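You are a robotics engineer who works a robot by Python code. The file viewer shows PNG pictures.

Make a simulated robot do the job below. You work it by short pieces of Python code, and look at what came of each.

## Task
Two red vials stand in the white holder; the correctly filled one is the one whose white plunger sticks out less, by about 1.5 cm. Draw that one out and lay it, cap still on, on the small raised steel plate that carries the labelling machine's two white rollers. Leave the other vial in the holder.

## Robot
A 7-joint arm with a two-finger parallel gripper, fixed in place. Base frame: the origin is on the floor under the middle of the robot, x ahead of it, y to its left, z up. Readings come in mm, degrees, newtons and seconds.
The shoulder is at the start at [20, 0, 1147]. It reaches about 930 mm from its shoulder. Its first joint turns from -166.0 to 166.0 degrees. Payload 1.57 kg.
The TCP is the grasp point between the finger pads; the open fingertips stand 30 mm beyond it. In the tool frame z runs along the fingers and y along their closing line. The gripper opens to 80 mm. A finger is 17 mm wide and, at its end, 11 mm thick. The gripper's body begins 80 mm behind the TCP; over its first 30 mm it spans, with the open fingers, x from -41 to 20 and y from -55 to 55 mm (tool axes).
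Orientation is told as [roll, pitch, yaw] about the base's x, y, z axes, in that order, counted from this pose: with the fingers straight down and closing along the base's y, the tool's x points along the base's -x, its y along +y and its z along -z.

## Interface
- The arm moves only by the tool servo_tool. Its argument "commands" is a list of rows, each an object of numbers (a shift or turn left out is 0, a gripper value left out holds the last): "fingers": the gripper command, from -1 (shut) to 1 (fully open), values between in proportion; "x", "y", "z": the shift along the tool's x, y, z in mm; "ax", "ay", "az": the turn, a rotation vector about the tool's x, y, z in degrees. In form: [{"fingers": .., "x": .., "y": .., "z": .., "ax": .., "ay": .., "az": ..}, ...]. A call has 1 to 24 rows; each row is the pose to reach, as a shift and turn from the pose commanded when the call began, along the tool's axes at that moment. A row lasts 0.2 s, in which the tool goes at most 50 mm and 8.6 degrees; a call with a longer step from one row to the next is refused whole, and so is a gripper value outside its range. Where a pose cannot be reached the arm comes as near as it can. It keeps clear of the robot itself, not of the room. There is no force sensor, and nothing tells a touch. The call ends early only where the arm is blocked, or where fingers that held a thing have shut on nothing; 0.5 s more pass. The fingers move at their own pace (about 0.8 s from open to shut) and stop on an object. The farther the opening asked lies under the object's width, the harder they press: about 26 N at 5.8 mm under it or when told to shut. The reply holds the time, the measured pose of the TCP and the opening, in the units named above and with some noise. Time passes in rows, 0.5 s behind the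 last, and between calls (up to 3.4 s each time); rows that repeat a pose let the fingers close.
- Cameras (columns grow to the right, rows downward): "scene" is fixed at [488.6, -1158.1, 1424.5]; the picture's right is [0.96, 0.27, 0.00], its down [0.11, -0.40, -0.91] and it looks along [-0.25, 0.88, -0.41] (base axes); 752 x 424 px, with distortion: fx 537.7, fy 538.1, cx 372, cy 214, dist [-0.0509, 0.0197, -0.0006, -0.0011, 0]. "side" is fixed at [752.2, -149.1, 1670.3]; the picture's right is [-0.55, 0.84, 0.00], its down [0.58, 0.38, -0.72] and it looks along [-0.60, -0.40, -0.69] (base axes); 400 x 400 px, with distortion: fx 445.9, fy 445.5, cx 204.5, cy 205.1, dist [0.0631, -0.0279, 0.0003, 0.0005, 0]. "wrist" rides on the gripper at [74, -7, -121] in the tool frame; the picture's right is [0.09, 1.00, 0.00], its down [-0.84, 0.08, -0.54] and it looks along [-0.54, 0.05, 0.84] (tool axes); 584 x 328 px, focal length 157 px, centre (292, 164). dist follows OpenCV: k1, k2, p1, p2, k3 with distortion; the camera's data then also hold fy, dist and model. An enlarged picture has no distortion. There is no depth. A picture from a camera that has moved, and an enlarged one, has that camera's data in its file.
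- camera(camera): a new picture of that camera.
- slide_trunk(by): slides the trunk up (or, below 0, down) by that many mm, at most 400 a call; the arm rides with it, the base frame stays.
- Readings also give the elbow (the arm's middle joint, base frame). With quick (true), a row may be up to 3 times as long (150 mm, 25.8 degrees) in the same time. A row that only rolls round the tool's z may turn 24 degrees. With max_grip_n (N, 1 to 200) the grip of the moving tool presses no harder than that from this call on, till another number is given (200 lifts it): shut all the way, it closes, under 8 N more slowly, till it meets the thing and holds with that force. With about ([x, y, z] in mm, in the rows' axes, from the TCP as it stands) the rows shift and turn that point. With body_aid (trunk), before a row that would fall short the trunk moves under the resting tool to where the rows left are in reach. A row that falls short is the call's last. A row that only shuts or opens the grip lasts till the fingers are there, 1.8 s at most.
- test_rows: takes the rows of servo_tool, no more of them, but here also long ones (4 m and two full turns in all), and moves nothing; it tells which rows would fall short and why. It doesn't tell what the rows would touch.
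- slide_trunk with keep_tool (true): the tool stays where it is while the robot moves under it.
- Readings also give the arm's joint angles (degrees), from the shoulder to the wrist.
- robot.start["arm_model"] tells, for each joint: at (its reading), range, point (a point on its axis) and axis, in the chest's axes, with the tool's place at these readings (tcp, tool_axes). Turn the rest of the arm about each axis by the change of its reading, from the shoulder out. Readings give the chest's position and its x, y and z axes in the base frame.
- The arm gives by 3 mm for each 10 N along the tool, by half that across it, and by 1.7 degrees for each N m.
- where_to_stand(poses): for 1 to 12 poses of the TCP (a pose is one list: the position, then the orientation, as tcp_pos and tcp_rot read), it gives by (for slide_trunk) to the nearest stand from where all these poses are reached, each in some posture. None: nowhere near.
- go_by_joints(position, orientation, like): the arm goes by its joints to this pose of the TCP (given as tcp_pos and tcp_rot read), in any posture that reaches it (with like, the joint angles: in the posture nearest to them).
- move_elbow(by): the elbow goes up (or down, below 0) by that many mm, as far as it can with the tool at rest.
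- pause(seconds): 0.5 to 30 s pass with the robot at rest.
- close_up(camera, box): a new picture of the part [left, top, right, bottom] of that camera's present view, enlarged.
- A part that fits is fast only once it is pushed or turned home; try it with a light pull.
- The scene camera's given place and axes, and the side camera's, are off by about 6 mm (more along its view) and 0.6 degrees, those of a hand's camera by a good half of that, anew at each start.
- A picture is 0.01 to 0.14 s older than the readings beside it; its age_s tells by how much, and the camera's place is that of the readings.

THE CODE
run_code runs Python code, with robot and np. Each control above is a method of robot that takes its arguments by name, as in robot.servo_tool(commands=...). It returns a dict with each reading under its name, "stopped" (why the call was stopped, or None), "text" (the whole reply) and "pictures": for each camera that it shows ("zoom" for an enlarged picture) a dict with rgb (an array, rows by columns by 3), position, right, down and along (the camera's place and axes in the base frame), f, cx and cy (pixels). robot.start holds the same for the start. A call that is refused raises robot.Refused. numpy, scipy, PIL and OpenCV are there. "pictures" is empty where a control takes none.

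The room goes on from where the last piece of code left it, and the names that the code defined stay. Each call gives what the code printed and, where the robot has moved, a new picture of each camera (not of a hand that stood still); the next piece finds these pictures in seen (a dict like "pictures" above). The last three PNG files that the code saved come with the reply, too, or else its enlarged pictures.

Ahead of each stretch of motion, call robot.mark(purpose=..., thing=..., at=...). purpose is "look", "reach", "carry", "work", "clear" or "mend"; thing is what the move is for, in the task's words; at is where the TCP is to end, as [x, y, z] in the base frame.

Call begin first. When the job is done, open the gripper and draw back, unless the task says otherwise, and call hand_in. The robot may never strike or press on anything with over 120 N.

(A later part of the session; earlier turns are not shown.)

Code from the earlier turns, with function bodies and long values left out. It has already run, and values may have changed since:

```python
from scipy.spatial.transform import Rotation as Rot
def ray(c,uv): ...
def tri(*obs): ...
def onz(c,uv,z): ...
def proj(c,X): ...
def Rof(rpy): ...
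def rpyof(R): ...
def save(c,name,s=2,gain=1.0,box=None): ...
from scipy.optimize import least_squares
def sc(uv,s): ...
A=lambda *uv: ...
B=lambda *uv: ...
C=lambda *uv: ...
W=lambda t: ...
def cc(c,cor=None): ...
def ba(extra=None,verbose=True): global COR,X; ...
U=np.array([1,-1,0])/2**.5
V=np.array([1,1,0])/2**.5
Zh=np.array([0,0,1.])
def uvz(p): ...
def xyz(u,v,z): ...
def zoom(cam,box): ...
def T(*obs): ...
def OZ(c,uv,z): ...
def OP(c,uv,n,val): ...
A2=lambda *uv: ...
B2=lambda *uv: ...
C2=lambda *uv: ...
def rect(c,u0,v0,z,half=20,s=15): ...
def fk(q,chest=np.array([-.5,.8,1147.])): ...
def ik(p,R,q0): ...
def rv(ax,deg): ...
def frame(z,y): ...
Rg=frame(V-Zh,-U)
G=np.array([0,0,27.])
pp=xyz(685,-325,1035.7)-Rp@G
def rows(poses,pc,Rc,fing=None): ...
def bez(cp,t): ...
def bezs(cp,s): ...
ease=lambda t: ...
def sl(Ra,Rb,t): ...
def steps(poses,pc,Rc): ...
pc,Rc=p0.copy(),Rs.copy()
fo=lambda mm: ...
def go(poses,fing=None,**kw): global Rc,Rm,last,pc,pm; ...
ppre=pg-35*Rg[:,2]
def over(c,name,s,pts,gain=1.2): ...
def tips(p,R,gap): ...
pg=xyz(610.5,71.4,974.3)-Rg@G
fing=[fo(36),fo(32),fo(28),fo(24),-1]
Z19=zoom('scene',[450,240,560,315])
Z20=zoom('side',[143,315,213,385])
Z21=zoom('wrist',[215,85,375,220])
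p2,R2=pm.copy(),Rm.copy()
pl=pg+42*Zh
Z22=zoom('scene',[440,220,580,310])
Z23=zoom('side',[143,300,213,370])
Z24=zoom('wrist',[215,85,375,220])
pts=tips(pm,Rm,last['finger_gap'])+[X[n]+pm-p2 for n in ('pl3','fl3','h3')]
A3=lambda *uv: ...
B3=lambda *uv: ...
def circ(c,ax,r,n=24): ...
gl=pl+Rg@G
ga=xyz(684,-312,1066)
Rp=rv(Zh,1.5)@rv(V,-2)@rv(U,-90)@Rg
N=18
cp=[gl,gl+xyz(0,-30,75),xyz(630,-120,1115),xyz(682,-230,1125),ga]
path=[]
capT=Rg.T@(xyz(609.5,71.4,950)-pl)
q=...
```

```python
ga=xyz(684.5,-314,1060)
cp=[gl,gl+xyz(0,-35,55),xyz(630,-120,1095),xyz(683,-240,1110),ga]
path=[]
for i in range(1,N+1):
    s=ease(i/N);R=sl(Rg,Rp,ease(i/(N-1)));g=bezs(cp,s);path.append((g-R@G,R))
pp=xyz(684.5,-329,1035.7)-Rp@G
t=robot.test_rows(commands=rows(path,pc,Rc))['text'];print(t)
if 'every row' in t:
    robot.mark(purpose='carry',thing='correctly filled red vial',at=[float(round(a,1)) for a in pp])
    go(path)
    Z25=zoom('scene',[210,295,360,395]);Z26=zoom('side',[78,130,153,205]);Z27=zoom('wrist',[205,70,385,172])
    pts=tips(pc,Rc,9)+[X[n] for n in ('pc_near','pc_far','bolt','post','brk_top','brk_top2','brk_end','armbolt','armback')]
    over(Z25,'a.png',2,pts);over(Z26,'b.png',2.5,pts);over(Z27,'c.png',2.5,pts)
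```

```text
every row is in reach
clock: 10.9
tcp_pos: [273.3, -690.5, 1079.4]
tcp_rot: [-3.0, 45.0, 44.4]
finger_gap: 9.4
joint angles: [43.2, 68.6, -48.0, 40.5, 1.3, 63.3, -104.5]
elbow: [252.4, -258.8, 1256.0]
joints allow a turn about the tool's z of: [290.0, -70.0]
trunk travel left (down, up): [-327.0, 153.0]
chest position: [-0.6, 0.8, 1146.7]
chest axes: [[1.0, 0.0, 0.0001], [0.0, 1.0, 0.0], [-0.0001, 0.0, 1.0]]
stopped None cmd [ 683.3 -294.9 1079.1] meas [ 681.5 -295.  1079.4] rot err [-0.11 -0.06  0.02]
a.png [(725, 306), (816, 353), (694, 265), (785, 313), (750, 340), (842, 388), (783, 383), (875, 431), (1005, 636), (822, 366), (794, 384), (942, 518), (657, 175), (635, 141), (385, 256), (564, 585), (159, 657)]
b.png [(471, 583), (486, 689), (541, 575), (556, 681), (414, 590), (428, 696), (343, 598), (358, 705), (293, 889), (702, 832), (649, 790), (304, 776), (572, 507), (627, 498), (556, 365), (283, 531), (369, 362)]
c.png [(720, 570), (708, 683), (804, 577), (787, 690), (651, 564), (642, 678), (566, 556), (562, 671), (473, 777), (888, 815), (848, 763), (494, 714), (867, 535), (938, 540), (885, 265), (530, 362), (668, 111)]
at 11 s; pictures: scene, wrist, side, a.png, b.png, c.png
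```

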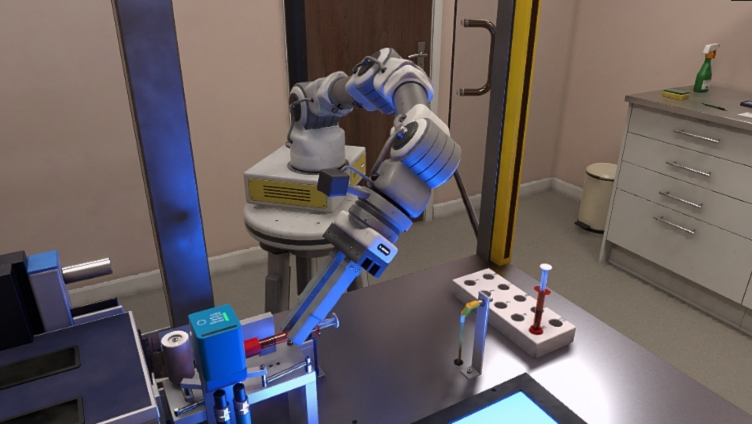

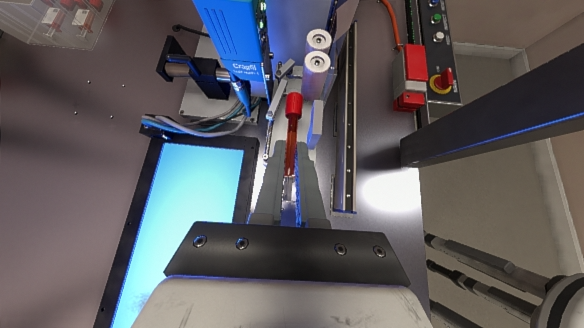

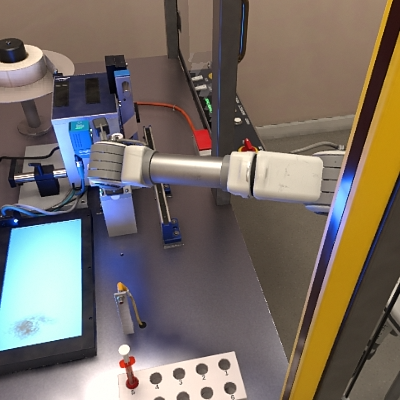

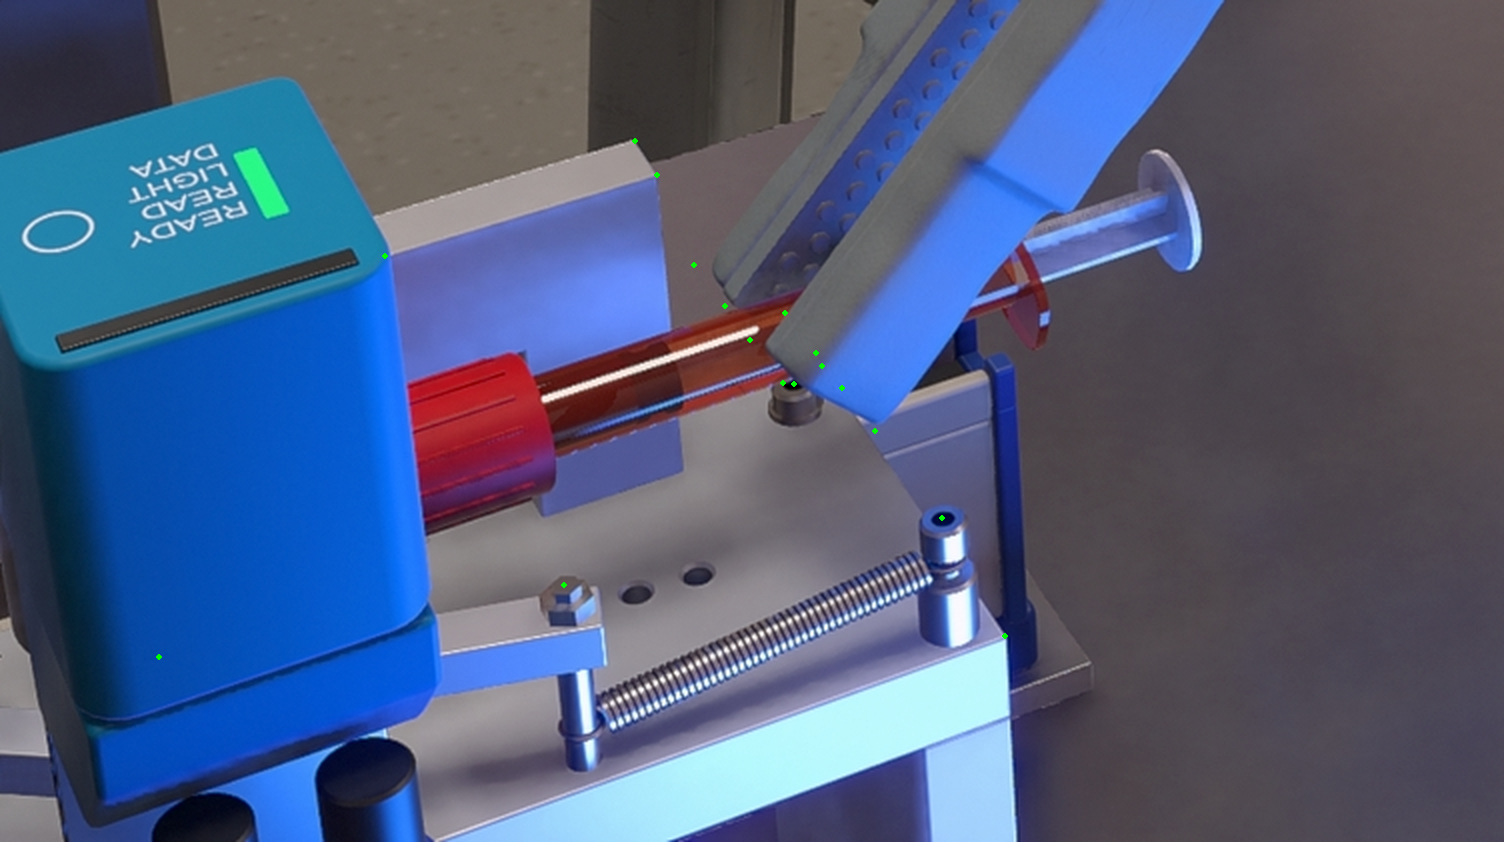

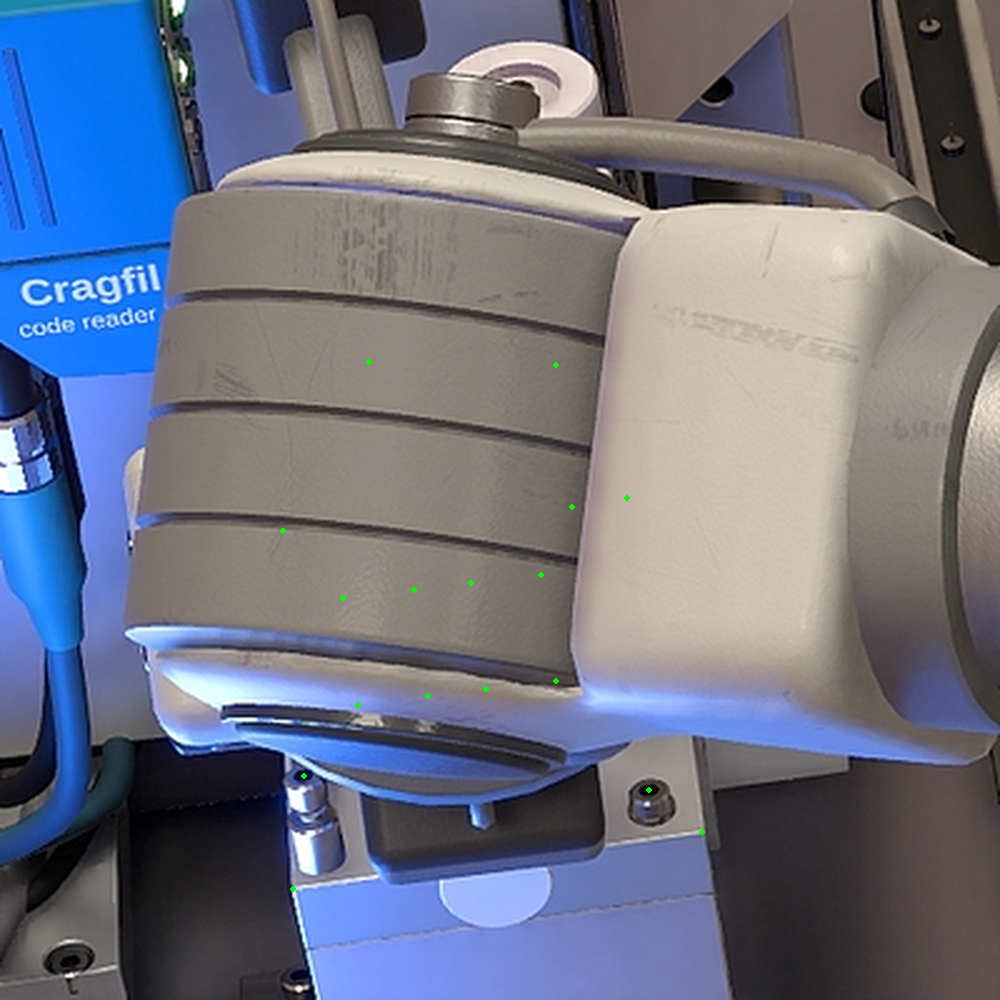

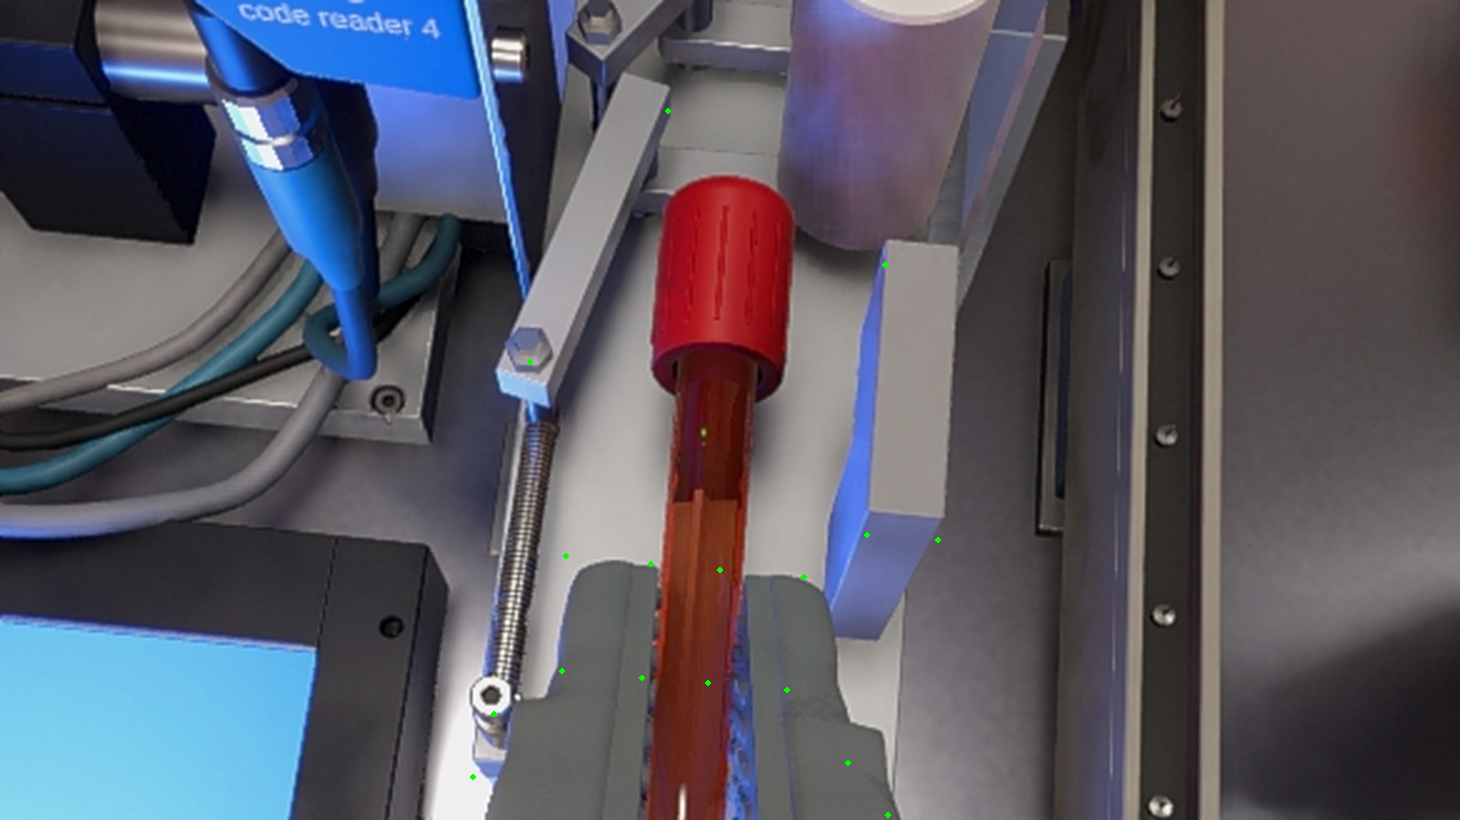

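```python
def pnp(c,obs):
    c0=cc(c)
    def mk(x):
        o=dict(c0);o['position']=c0['position']+x[:3];R=Rot.from_rotvec(np.radians(x[3:])).as_matrix()
        for k in ('right','down','along'): o[k]=R@c0[k]
        return o
    def r(x):
        o=mk(x);return np.concatenate([(proj(o,Xp)-np.array(uv))/1.0 for uv,Xp in obs]+[x[3:]/.4,x[:3]/4])
    s=least_squares(r,np.zeros(6));print('shift',uvz(s.x[:3]),s.x[3:].round(2),'res',s.fun.round(1));return mk(s.x)
s25=lambda *uv:sc(uv,2.5)
W27=pnp(Z27,[(s25(491,695),X['post']),(s25(872,512),X['brk_top']),(s25(944,517),X['brk_top2']),(s25(886,241),X['brk_end']),(s25(529,342),X['armbolt']),(s25(669,88),X['armback']),(s25(498,371),X['armend']),(s25(878,639),X['brk_bot']+X['brk_top2']-X['brk_top'])])
def T2(*o):
    p,e=tri(*o);return uvz(p),e
print('disc',T((Z25,sc((1171,210),2)),(Z26,s25(495,885))))
print('cap rim',T2((cc(Z25),sc((528,423),2)),(W27,s25(717,374))))
print('tip robot side inner',T2((cc(Z25),sc((738,305),2)),(W27,s25(745,575))))
print('tip far side inner',T2((cc(Z25),sc((767,345),2)),(W27,s25(655,567))))
print('cmd tips',[uvz(t) for t in tips(pc,Rc,11.5)])
for z in (1031,1032,1033,1034): print('link',z,uvz(onz(W27,s25(655,192),z)),OZ(*B(330,462),z),OZ(*C(352,205),z),'| back',uvz(onz(W27,s25(700,151),z)),OZ(*B(380,419),z))
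for z in (1026,1027,1028): print('link bottom',z,uvz(onz(W27,s25(650,212),z)),OZ(*B(330,490),z),OZ(*C(401,205),z))
for z in (1068,1069,1070): print('cap end',z,uvz(onz(W27,s25(729,177),z)),'rim',uvz(onz(W27,s25(719,343),z)))
print('spring',uvz(onz(W27,s25(556,430),1034)),uvz(onz(W27,s25(523,660),1034)))
print('arm inner',uvz(onz(W27,s25(548,380),1048.5)),uvz(X['armback']))
print([ (n,uvz(X[n])) for n in ('pc_near','pc_far','brk_bot','holeA','post','bolt')])
```

```text
shift [-0.2  1.7 -2.2] [ 0.03 -0.12 -0.05] res [ 0.9  0.7 -0.4 -0.1 -0.6 -0.2  1.  -0.3  0.3 -0.5  0.   0.  -0.4  0.1
 -0.9  0.4  0.1 -0.3 -0.1  0.3  0.3 -0.5]
disc (array([ 681.1, -257.7, 1057.4]), [0.0, 0.0])
cap rim (array([ 682.9, -350.4, 1057.3]), [0.1, 0.1])
tip robot side inner (array([ 676.9, -319.7, 1061. ]), [0.3, 0.3])
tip far side inner (array([ 688.4, -319.6, 1062. ]), [0.0, 0.0])
cmd tips [array([ 678.8, -322.3, 1063.7]), array([ 678.9, -310.3, 1051.7]), array([ 667.8, -322.6, 1063.3]), array([ 667.9, -310.5, 1051.3]), array([ 690.3, -322. , 1064.1]), array([ 690.4, -310. , 1052.1]), array([ 701.3, -321.7, 1064.5]), array([ 701.4, -309.7, 1052.5])]
link 1031 [ 696.6 -397.2 1031. ] [ 694.4 -398.4 1031. ] [ 695.4 -397.1 1031. ] | back [ 689.9 -405.9 1031. ] [ 686.7 -407.  1031. ]
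link 1032 [ 696.4 -396.5 1032. ] [ 694.3 -397.  1032. ] [ 694.4 -396.3 1032. ] | back [ 689.8 -405.1 1032. ] [ 686.6 -405.7 1032. ]
link 1033 [ 696.4 -395.7 1033. ] [ 694.2 -395.8 1033. ] [ 693.2 -395.4 1033. ] | back [ 689.7 -404.3 1033. ] [ 686.5 -404.4 1033. ]
link 1034 [ 696.3 -395.1 1034. ] [ 694.1 -394.4 1034. ] [ 692.2 -394.5 1034. ] | back [ 689.6 -403.5 1034. ] [ 686.5 -403.1 1034. ]
link bottom 1026 [ 697.4 -396.9 1026. ] [ 695.2 -398.2 1026. ] [ 694.5 -396.7 1026. ]
link bottom 1027 [ 697.3 -396.3 1027. ] [ 695.  -396.9 1027. ] [ 693.5 -395.8 1027. ]
link bottom 1028 [ 697.3 -395.5 1028. ] [ 695.  -395.6 1028. ] [ 692.4 -394.8 1028. ]
cap end 1068 [ 683.8 -373.4 1068. ] rim [ 683.  -348.8 1068. ]
cap end 1069 [ 683.8 -372.7 1069. ] rim [ 683.  -348.3 1069. ]
cap end 1070 [ 683.8 -371.9 1070. ] rim [ 682.9 -347.6 1070. ]
spring [ 707.5 -351.2 1034. ] [ 708.  -313.4 1034. ]
arm inner [ 707.4 -351.7 1048.5] [ 694.7 -402.  1049.4]
[('pc_near', array([ 715. , -299. , 1025.2])), ('pc_far', array([ 650. , -299.3, 1025.4])), ('brk_bot', array([ 662.7, -324.5, 1025.5])), ('holeA', array([ 683.4, -338.7, 1025.3])), ('post', array([ 710.1, -304.9, 1043.3])), ('bolt', array([ 657.4, -306. , 1029.8]))]
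at 11 s; pictures: none, as the robot has not moved
```

```python
pa=pc.copy();pp=pa+xyz(2.3,-17.7,-21.5)
N=7
cp=[pa,pa+xyz(2.3,-13,-9),pp]
path=[(bezs(cp,ease(i/N)),Rp) for i in range(1,N+1)]
robot.mark(purpose='carry',thing='correctly filled red vial',at=[float(round(a,1)) for a in pp])
go(path)
Z28=zoom('scene',[210,305,360,405]);Z29=zoom('side',[78,140,153,215]);Z30=zoom('wrist',[205,70,385,172])
pts=[X[n] for n in ('pc_near','pc_far','bolt','post','brk_top','brk_top2','brk_end','armbolt','armback')]
over(Z28,'a.png',2,pts);over(Z29,'b.png',2.5,pts);over(Z30,'c.png',2.5,pts)
```

```text
clock: 12.5
tcp_pos: [264.1, -704.6, 1059.9]
tcp_rot: [-3.0, 45.0, 44.3]
finger_gap: 9.4
joint angles: [46.0, 71.3, -47.2, 37.3, 1.6, 62.7, -104.5]
elbow: [243.2, -270.2, 1240.3]
joints allow a turn about the tool's z of: [290.0, -70.0]
trunk travel left (down, up): [-327.0, 153.0]
chest position: [-0.5, 0.8, 1146.7]
chest axes: [[1.0, 0.0, 0.0], [0.0, 1.0, -0.0001], [0.0, 0.0001, 1.0]]
stopped None cmd [ 685.6 -312.6 1057.6] meas [ 685.  -311.5 1059.9] rot err [-0.11 -0.06 -0.08]
a.png [(1005, 552), (822, 283), (794, 300), (942, 434), (658, 92), (635, 58), (386, 173), (565, 501), (161, 573)]
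b.png [(293, 756), (702, 699), (649, 657), (304, 643), (572, 374), (627, 365), (556, 232), (283, 398), (369, 229)]
c.png [(465, 881), (934, 924), (890, 867), (488, 821), (924, 630), (1007, 636), (942, 311), (529, 417), (686, 127)]
at 13 s; pictures: scene, wrist, side, a.png, b.png, c.png
```

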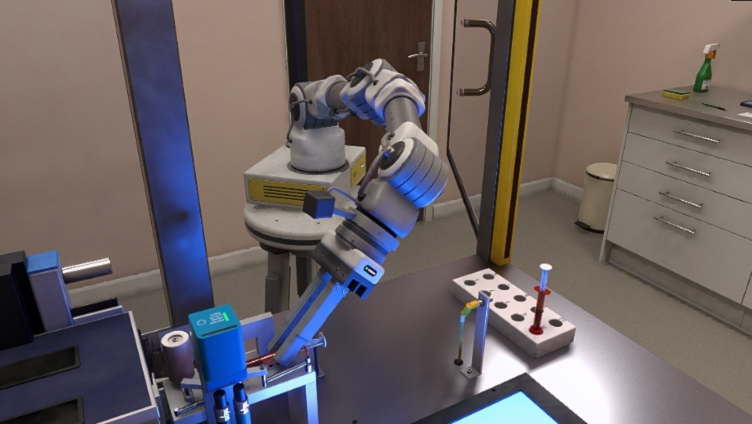

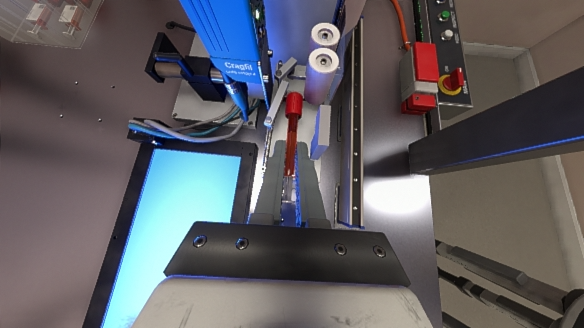

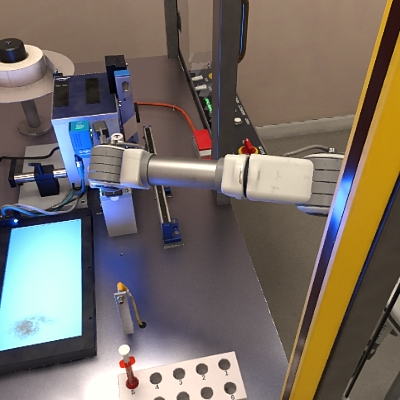

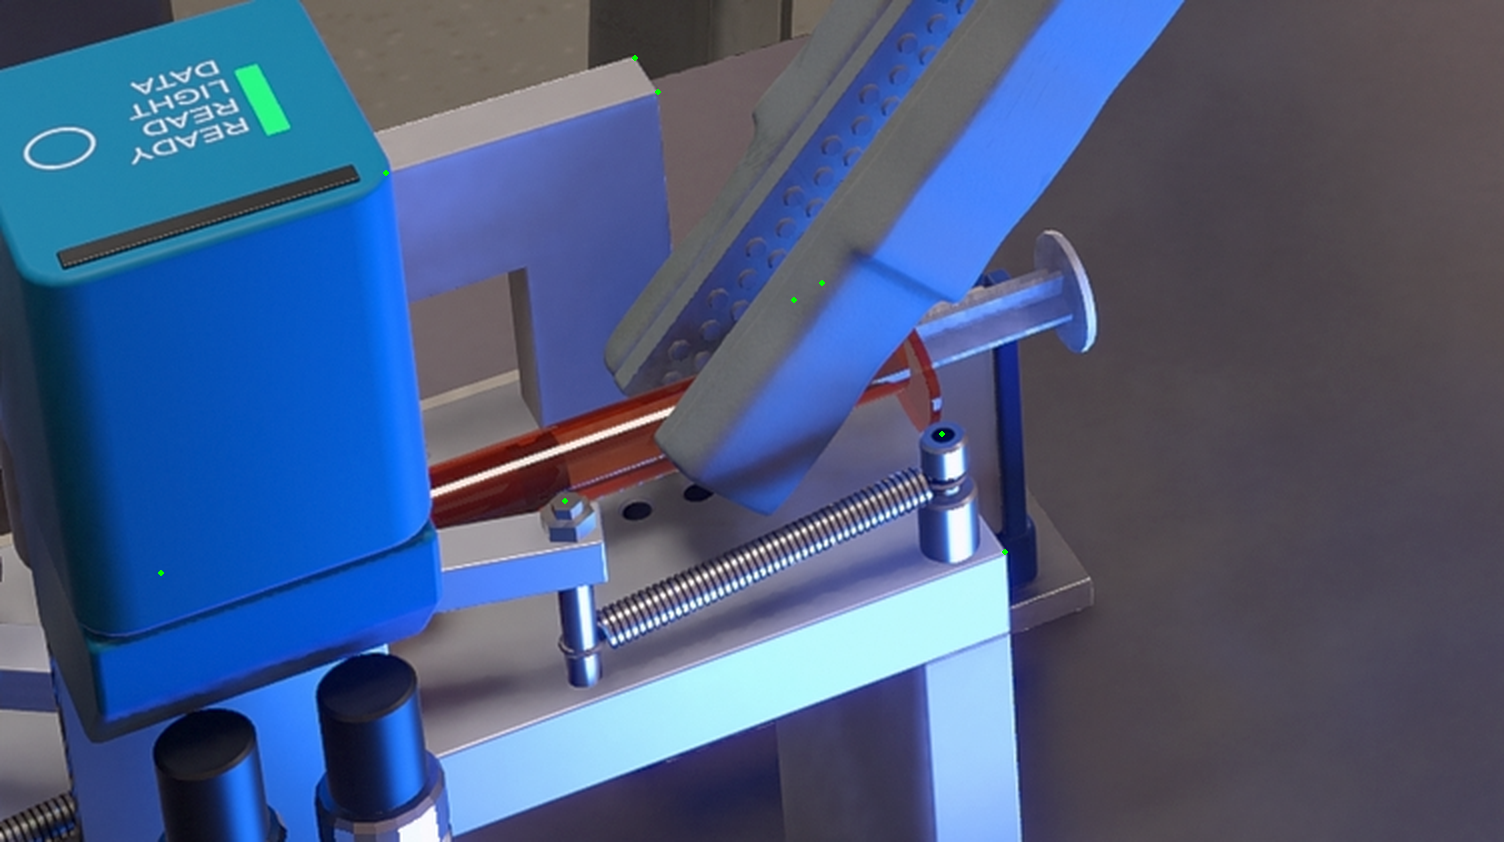

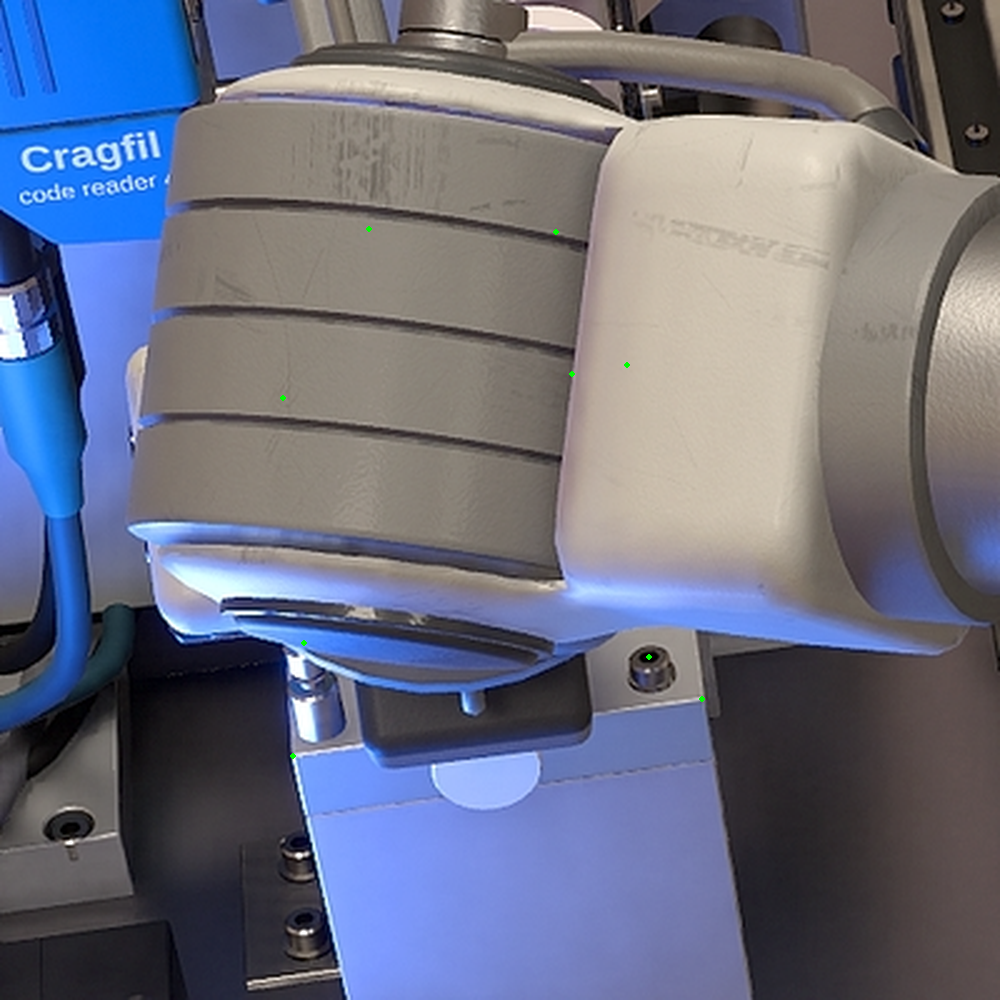

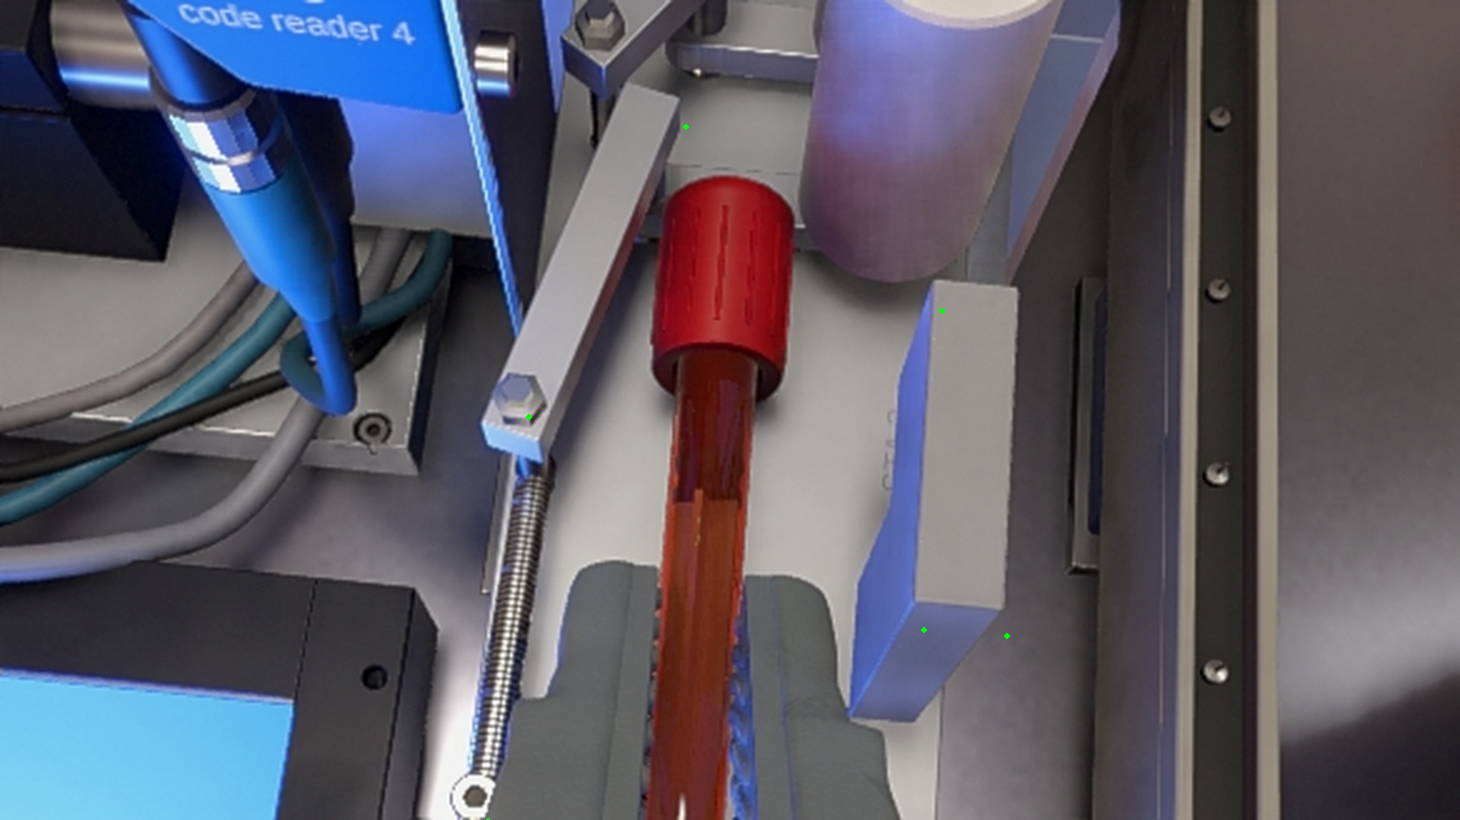

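```python
W30=pnp(Z30,[(s25(475,796),X['post']),(s25(916,602),X['brk_top']),(s25(1002,608),X['brk_top2']),(s25(934,281),X['brk_end']),(s25(518,390),X['armbolt']),(s25(679,100),X['armback']),(s25(482,423),X['armend']),(s25(850,716),X['brk_bot'])])
print('moved',uvz(W30['position']-W27['position']))
print('disc',T((Z28,sc((1066,291),2)),(Z29,s25(486,767))))
print('tip far side inner',T2((cc(Z28),sc((656,435),2)),(W30,s25(655,567))))
print('tip robot side inner',T2((cc(Z28),sc((628,393),2)),(W30,s25(745,575))))
print('link',uvz(onz(W30,s25(800,228),1033)),uvz(onz(W30,s25(655,215),1033)))
for z in (1035,1036,1037):print('rim',uvz(onz(W30,s25(717,374),z)))
print('flange outer',OP(Z28,sc((937,404),2),U,696.5))
```

```text
shift [-1.4  2.1 -2. ] [ 0.11 -0.06  0.09] res [ 0.6  0.5  0.1 -0.2 -0.7 -0.1  0.4 -0.2  0.4 -0.2 -0.2 -0.2  0.   0.1
 -0.6  0.5  0.3 -0.1  0.2  0.1  0.6 -0.5]
moved [  2.5 -18.1 -19.1]
disc (array([ 684.1, -275.8, 1038.2]), [0.1, 0.1])
tip far side inner (array([ 691.3, -337.4, 1042.7]), [0.0, 0.0])
tip robot side inner (array([ 679.7, -337.6, 1041.6]), [0.4, 0.4])
link [ 676. -396. 1033.] [ 697.4 -395.6 1033. ]
rim [ 685.9 -370.  1035. ]
rim [ 685.9 -369.4 1036. ]
rim [ 685.9 -368.8 1037. ]
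flange outer [ 696.5 -300.3 1036.9]
at 13 s; pictures: none, as the robot has not moved
```

```python
pb=pc.copy();pp=pb+xyz(-.2,0,-3.1)
robot.mark(purpose='carry',thing='correctly filled red vial',at=[float(round(a,1)) for a in pp])
go([(pb+(pp-pb)*.55,Rp),(pb+(pp-pb)*.9,Rp),(pp,Rp),(pp,Rp)],[None,None,None,fo(16.5)])
Z31=zoom('scene',[210,305,360,405]);Z32=zoom('side',[78,140,153,215]);Z33=zoom('wrist',[205,70,385,172])
save(Z31,'a.png',2,1.2);save(Z32,'b.png',2.5,1.2);save(Z33,'c.png',2.5,1.2)
```

```text
clock: 13.6
tcp_pos: [262.2, -704.6, 1055.7]
tcp_rot: [-3.1, 45.0, 44.4]
finger_gap: 16.7
joint angles: [45.9, 71.5, -47.2, 37.7, 1.5, 62.2, -104.3]
elbow: [244.3, -265.5, 1239.9]
joints allow a turn about the tool's z of: [290.0, -70.0]
trunk travel left (down, up): [-327.0, 153.0]
chest position: [-0.5, 0.8, 1146.7]
chest axes: [[1.0, 0.0, 0.0], [0.0, 1.0, 0.0], [0.0, 0.0, 1.0]]
stopped None cmd [ 685.4 -312.6 1054.5] meas [ 683.6 -312.8 1055.7] rot err [-0.16 -0.11  0.09]
at 14 s; pictures: scene, wrist, side, a.png, b.png, c.png
```

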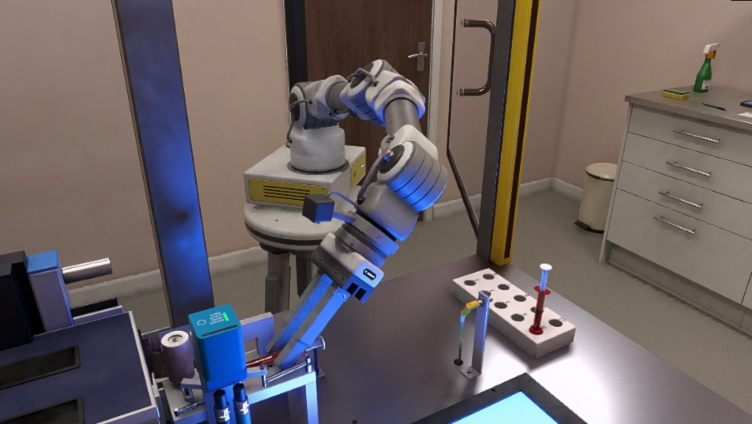

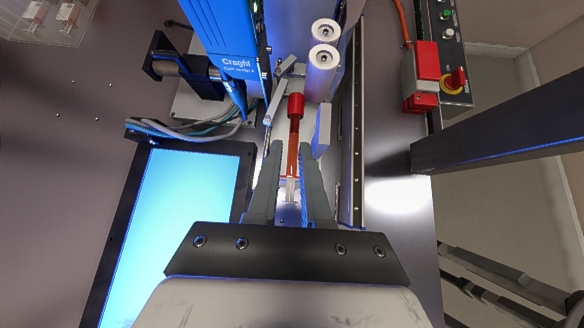

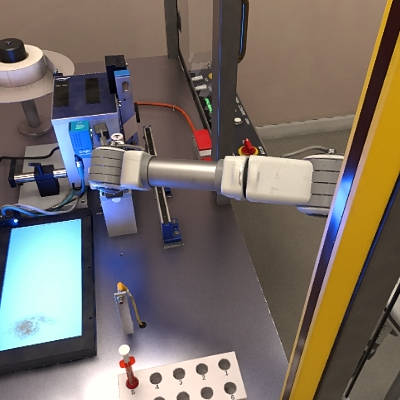

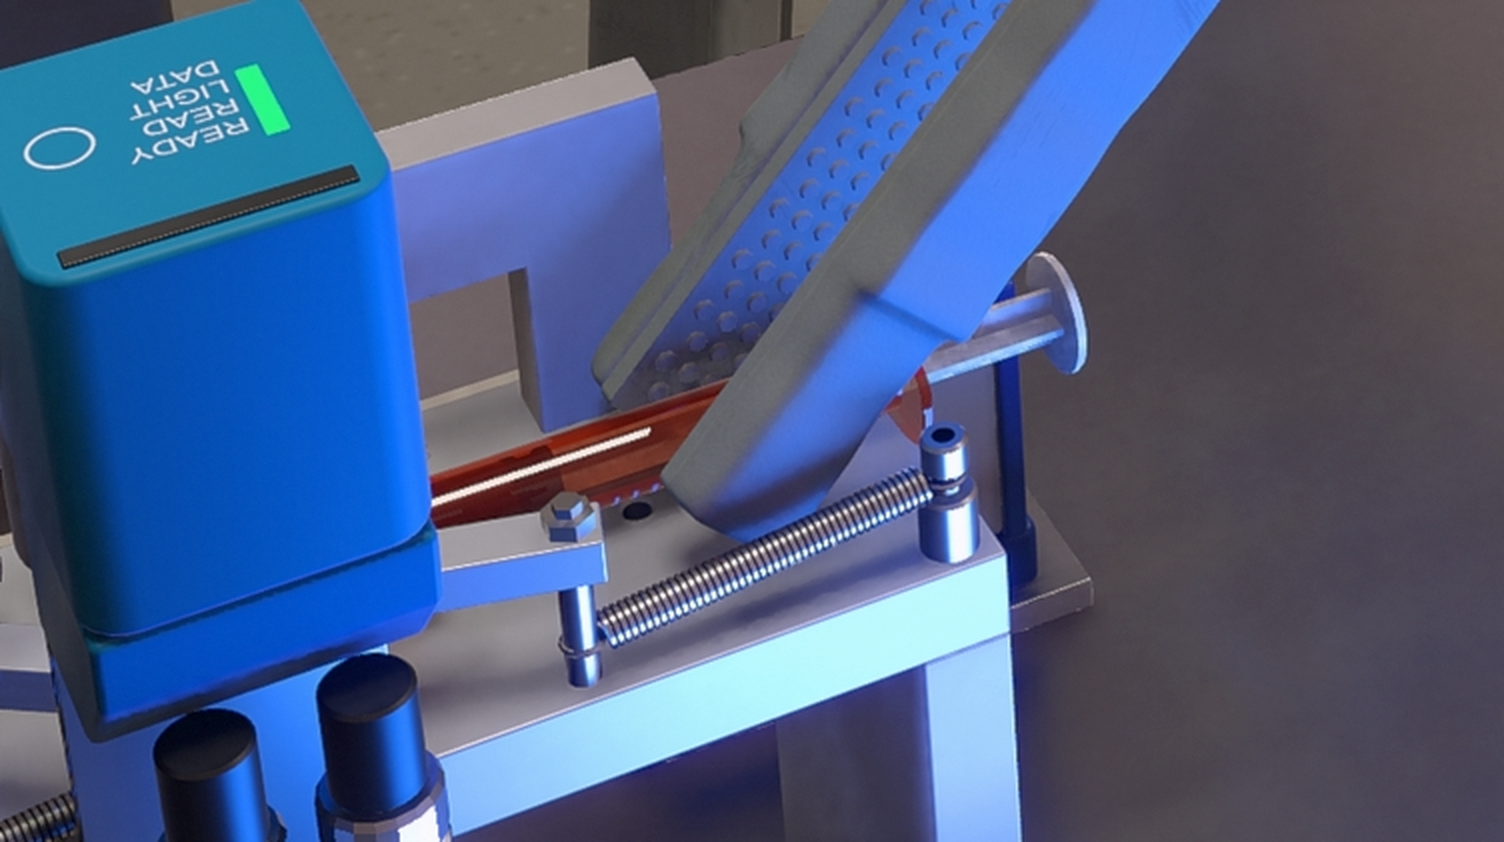

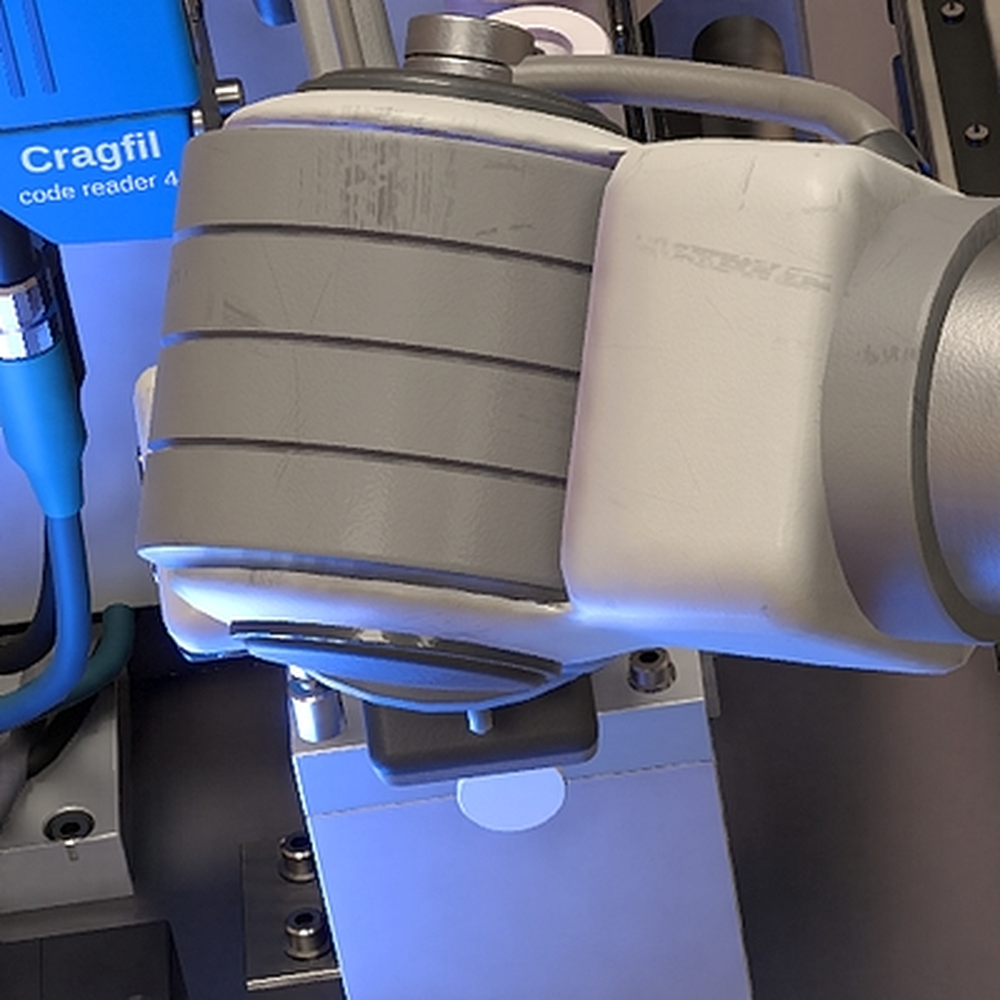

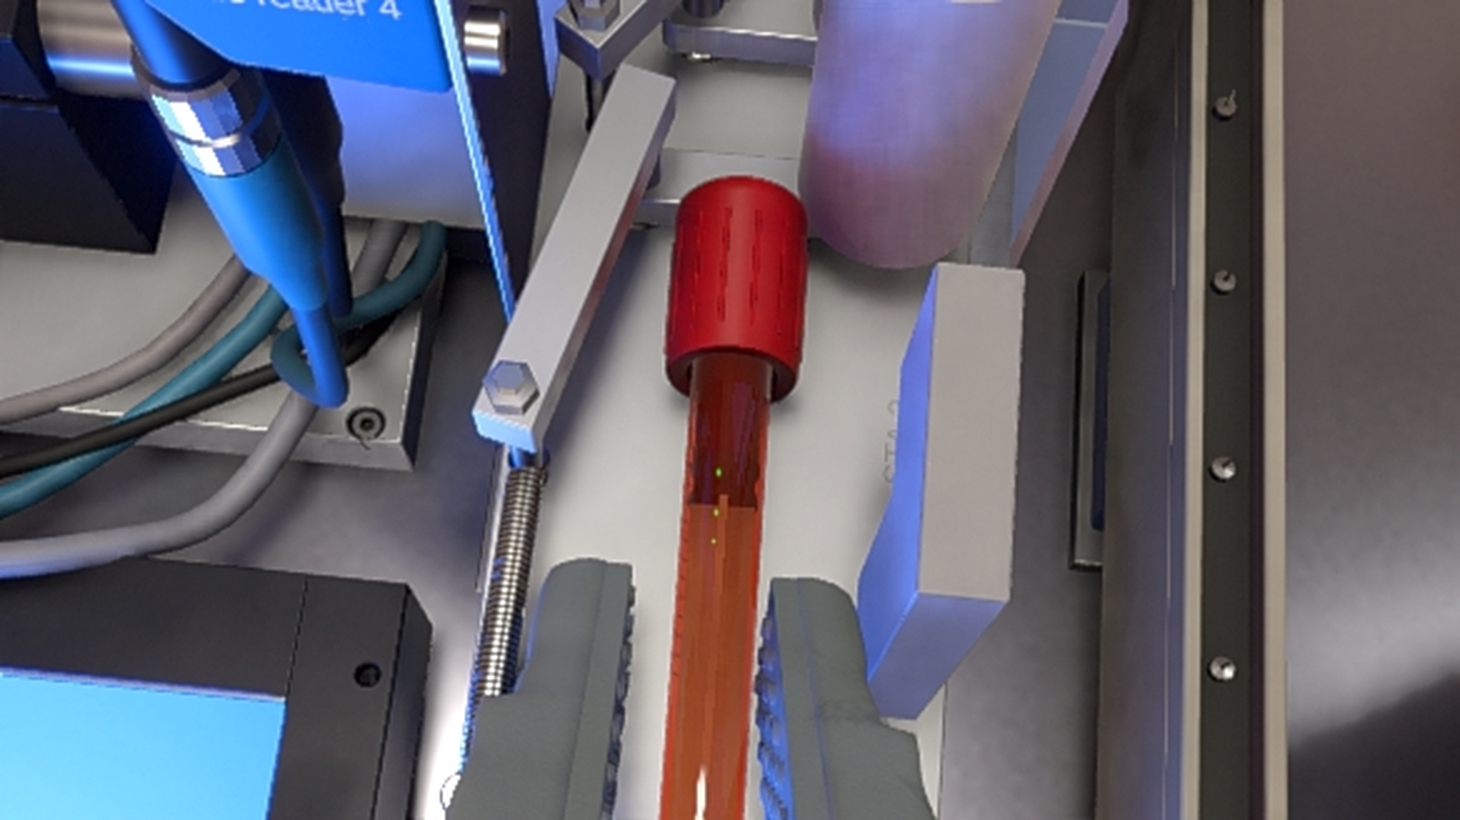

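```python
pe=pc+xyz(-30,95,105)
N=10
cp=[pc,pc+xyz(0,15,35),pc+xyz(0,40,75),pe]
path=[(bezs(cp,ease(i/N)),Rp) for i in range(1,N+1)]
fing=[None]*5+[fo(30),fo(48),fo(66),1,1]
print([uvz(p+R@G) for p,R in path])
t=robot.test_rows(commands=rows(path,pc,Rc,fing))['text'];print(t)
if 'every row' in t:
    robot.mark(purpose='clear',thing='correctly filled red vial',at=[float(round(a,1)) for a in pe])
    go(path,fing)
    Z34=zoom('scene',[210,305,360,405]);Z35=zoom('side',[78,130,153,205]);Z36=zoom('wrist',[185,45,365,147])
    save(Z34,'a.png',2,1.2);save(Z35,'b.png',2.5,1.2);save(Z36,'c.png',2.5,1.2)
```

```text
[array([ 686.6, -330.2, 1038.7]), array([ 686.5, -325.8, 1048.3]), array([ 686.1, -318. , 1062.9]), array([ 684.5, -306.6, 1080.2]), array([ 680.9, -292.2, 1097.8]), array([ 675.3, -276.1, 1113.3]), array([ 668.7, -260.6, 1125.5]), array([ 662.5, -247.9, 1133.9]), array([ 658.2, -239.6, 1138.8]), array([ 656.6, -236.7, 1140.4])]
every row is in reach
clock: 16.0
tcp_pos: [309.8, -616.0, 1160.7]
tcp_rot: [-2.6, 44.8, 44.8]
finger_gap: 79.7
joint angles: [30.9, 57.4, -52.3, 52.8, -0.4, 66.5, -105.1]
elbow: [276.8, -186.0, 1323.9]
joints allow a turn about the tool's z of: [300.0, -80.0]
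trunk travel left (down, up): [-327.0, 153.0]
chest position: [-0.5, 0.9, 1147.2]
chest axes: [[1.0, 0.0, 0.0], [0.0, 1.0, -0.0001], [0.0, 0.0001, 1.0]]
stopped None cmd [ 655.4 -217.6 1159.5] meas [ 654.6 -216.5 1160.7] rot err [ 0.23 -0.    0.14]
at 16 s; pictures: scene, wrist, side, a.png, b.png, c.png
```

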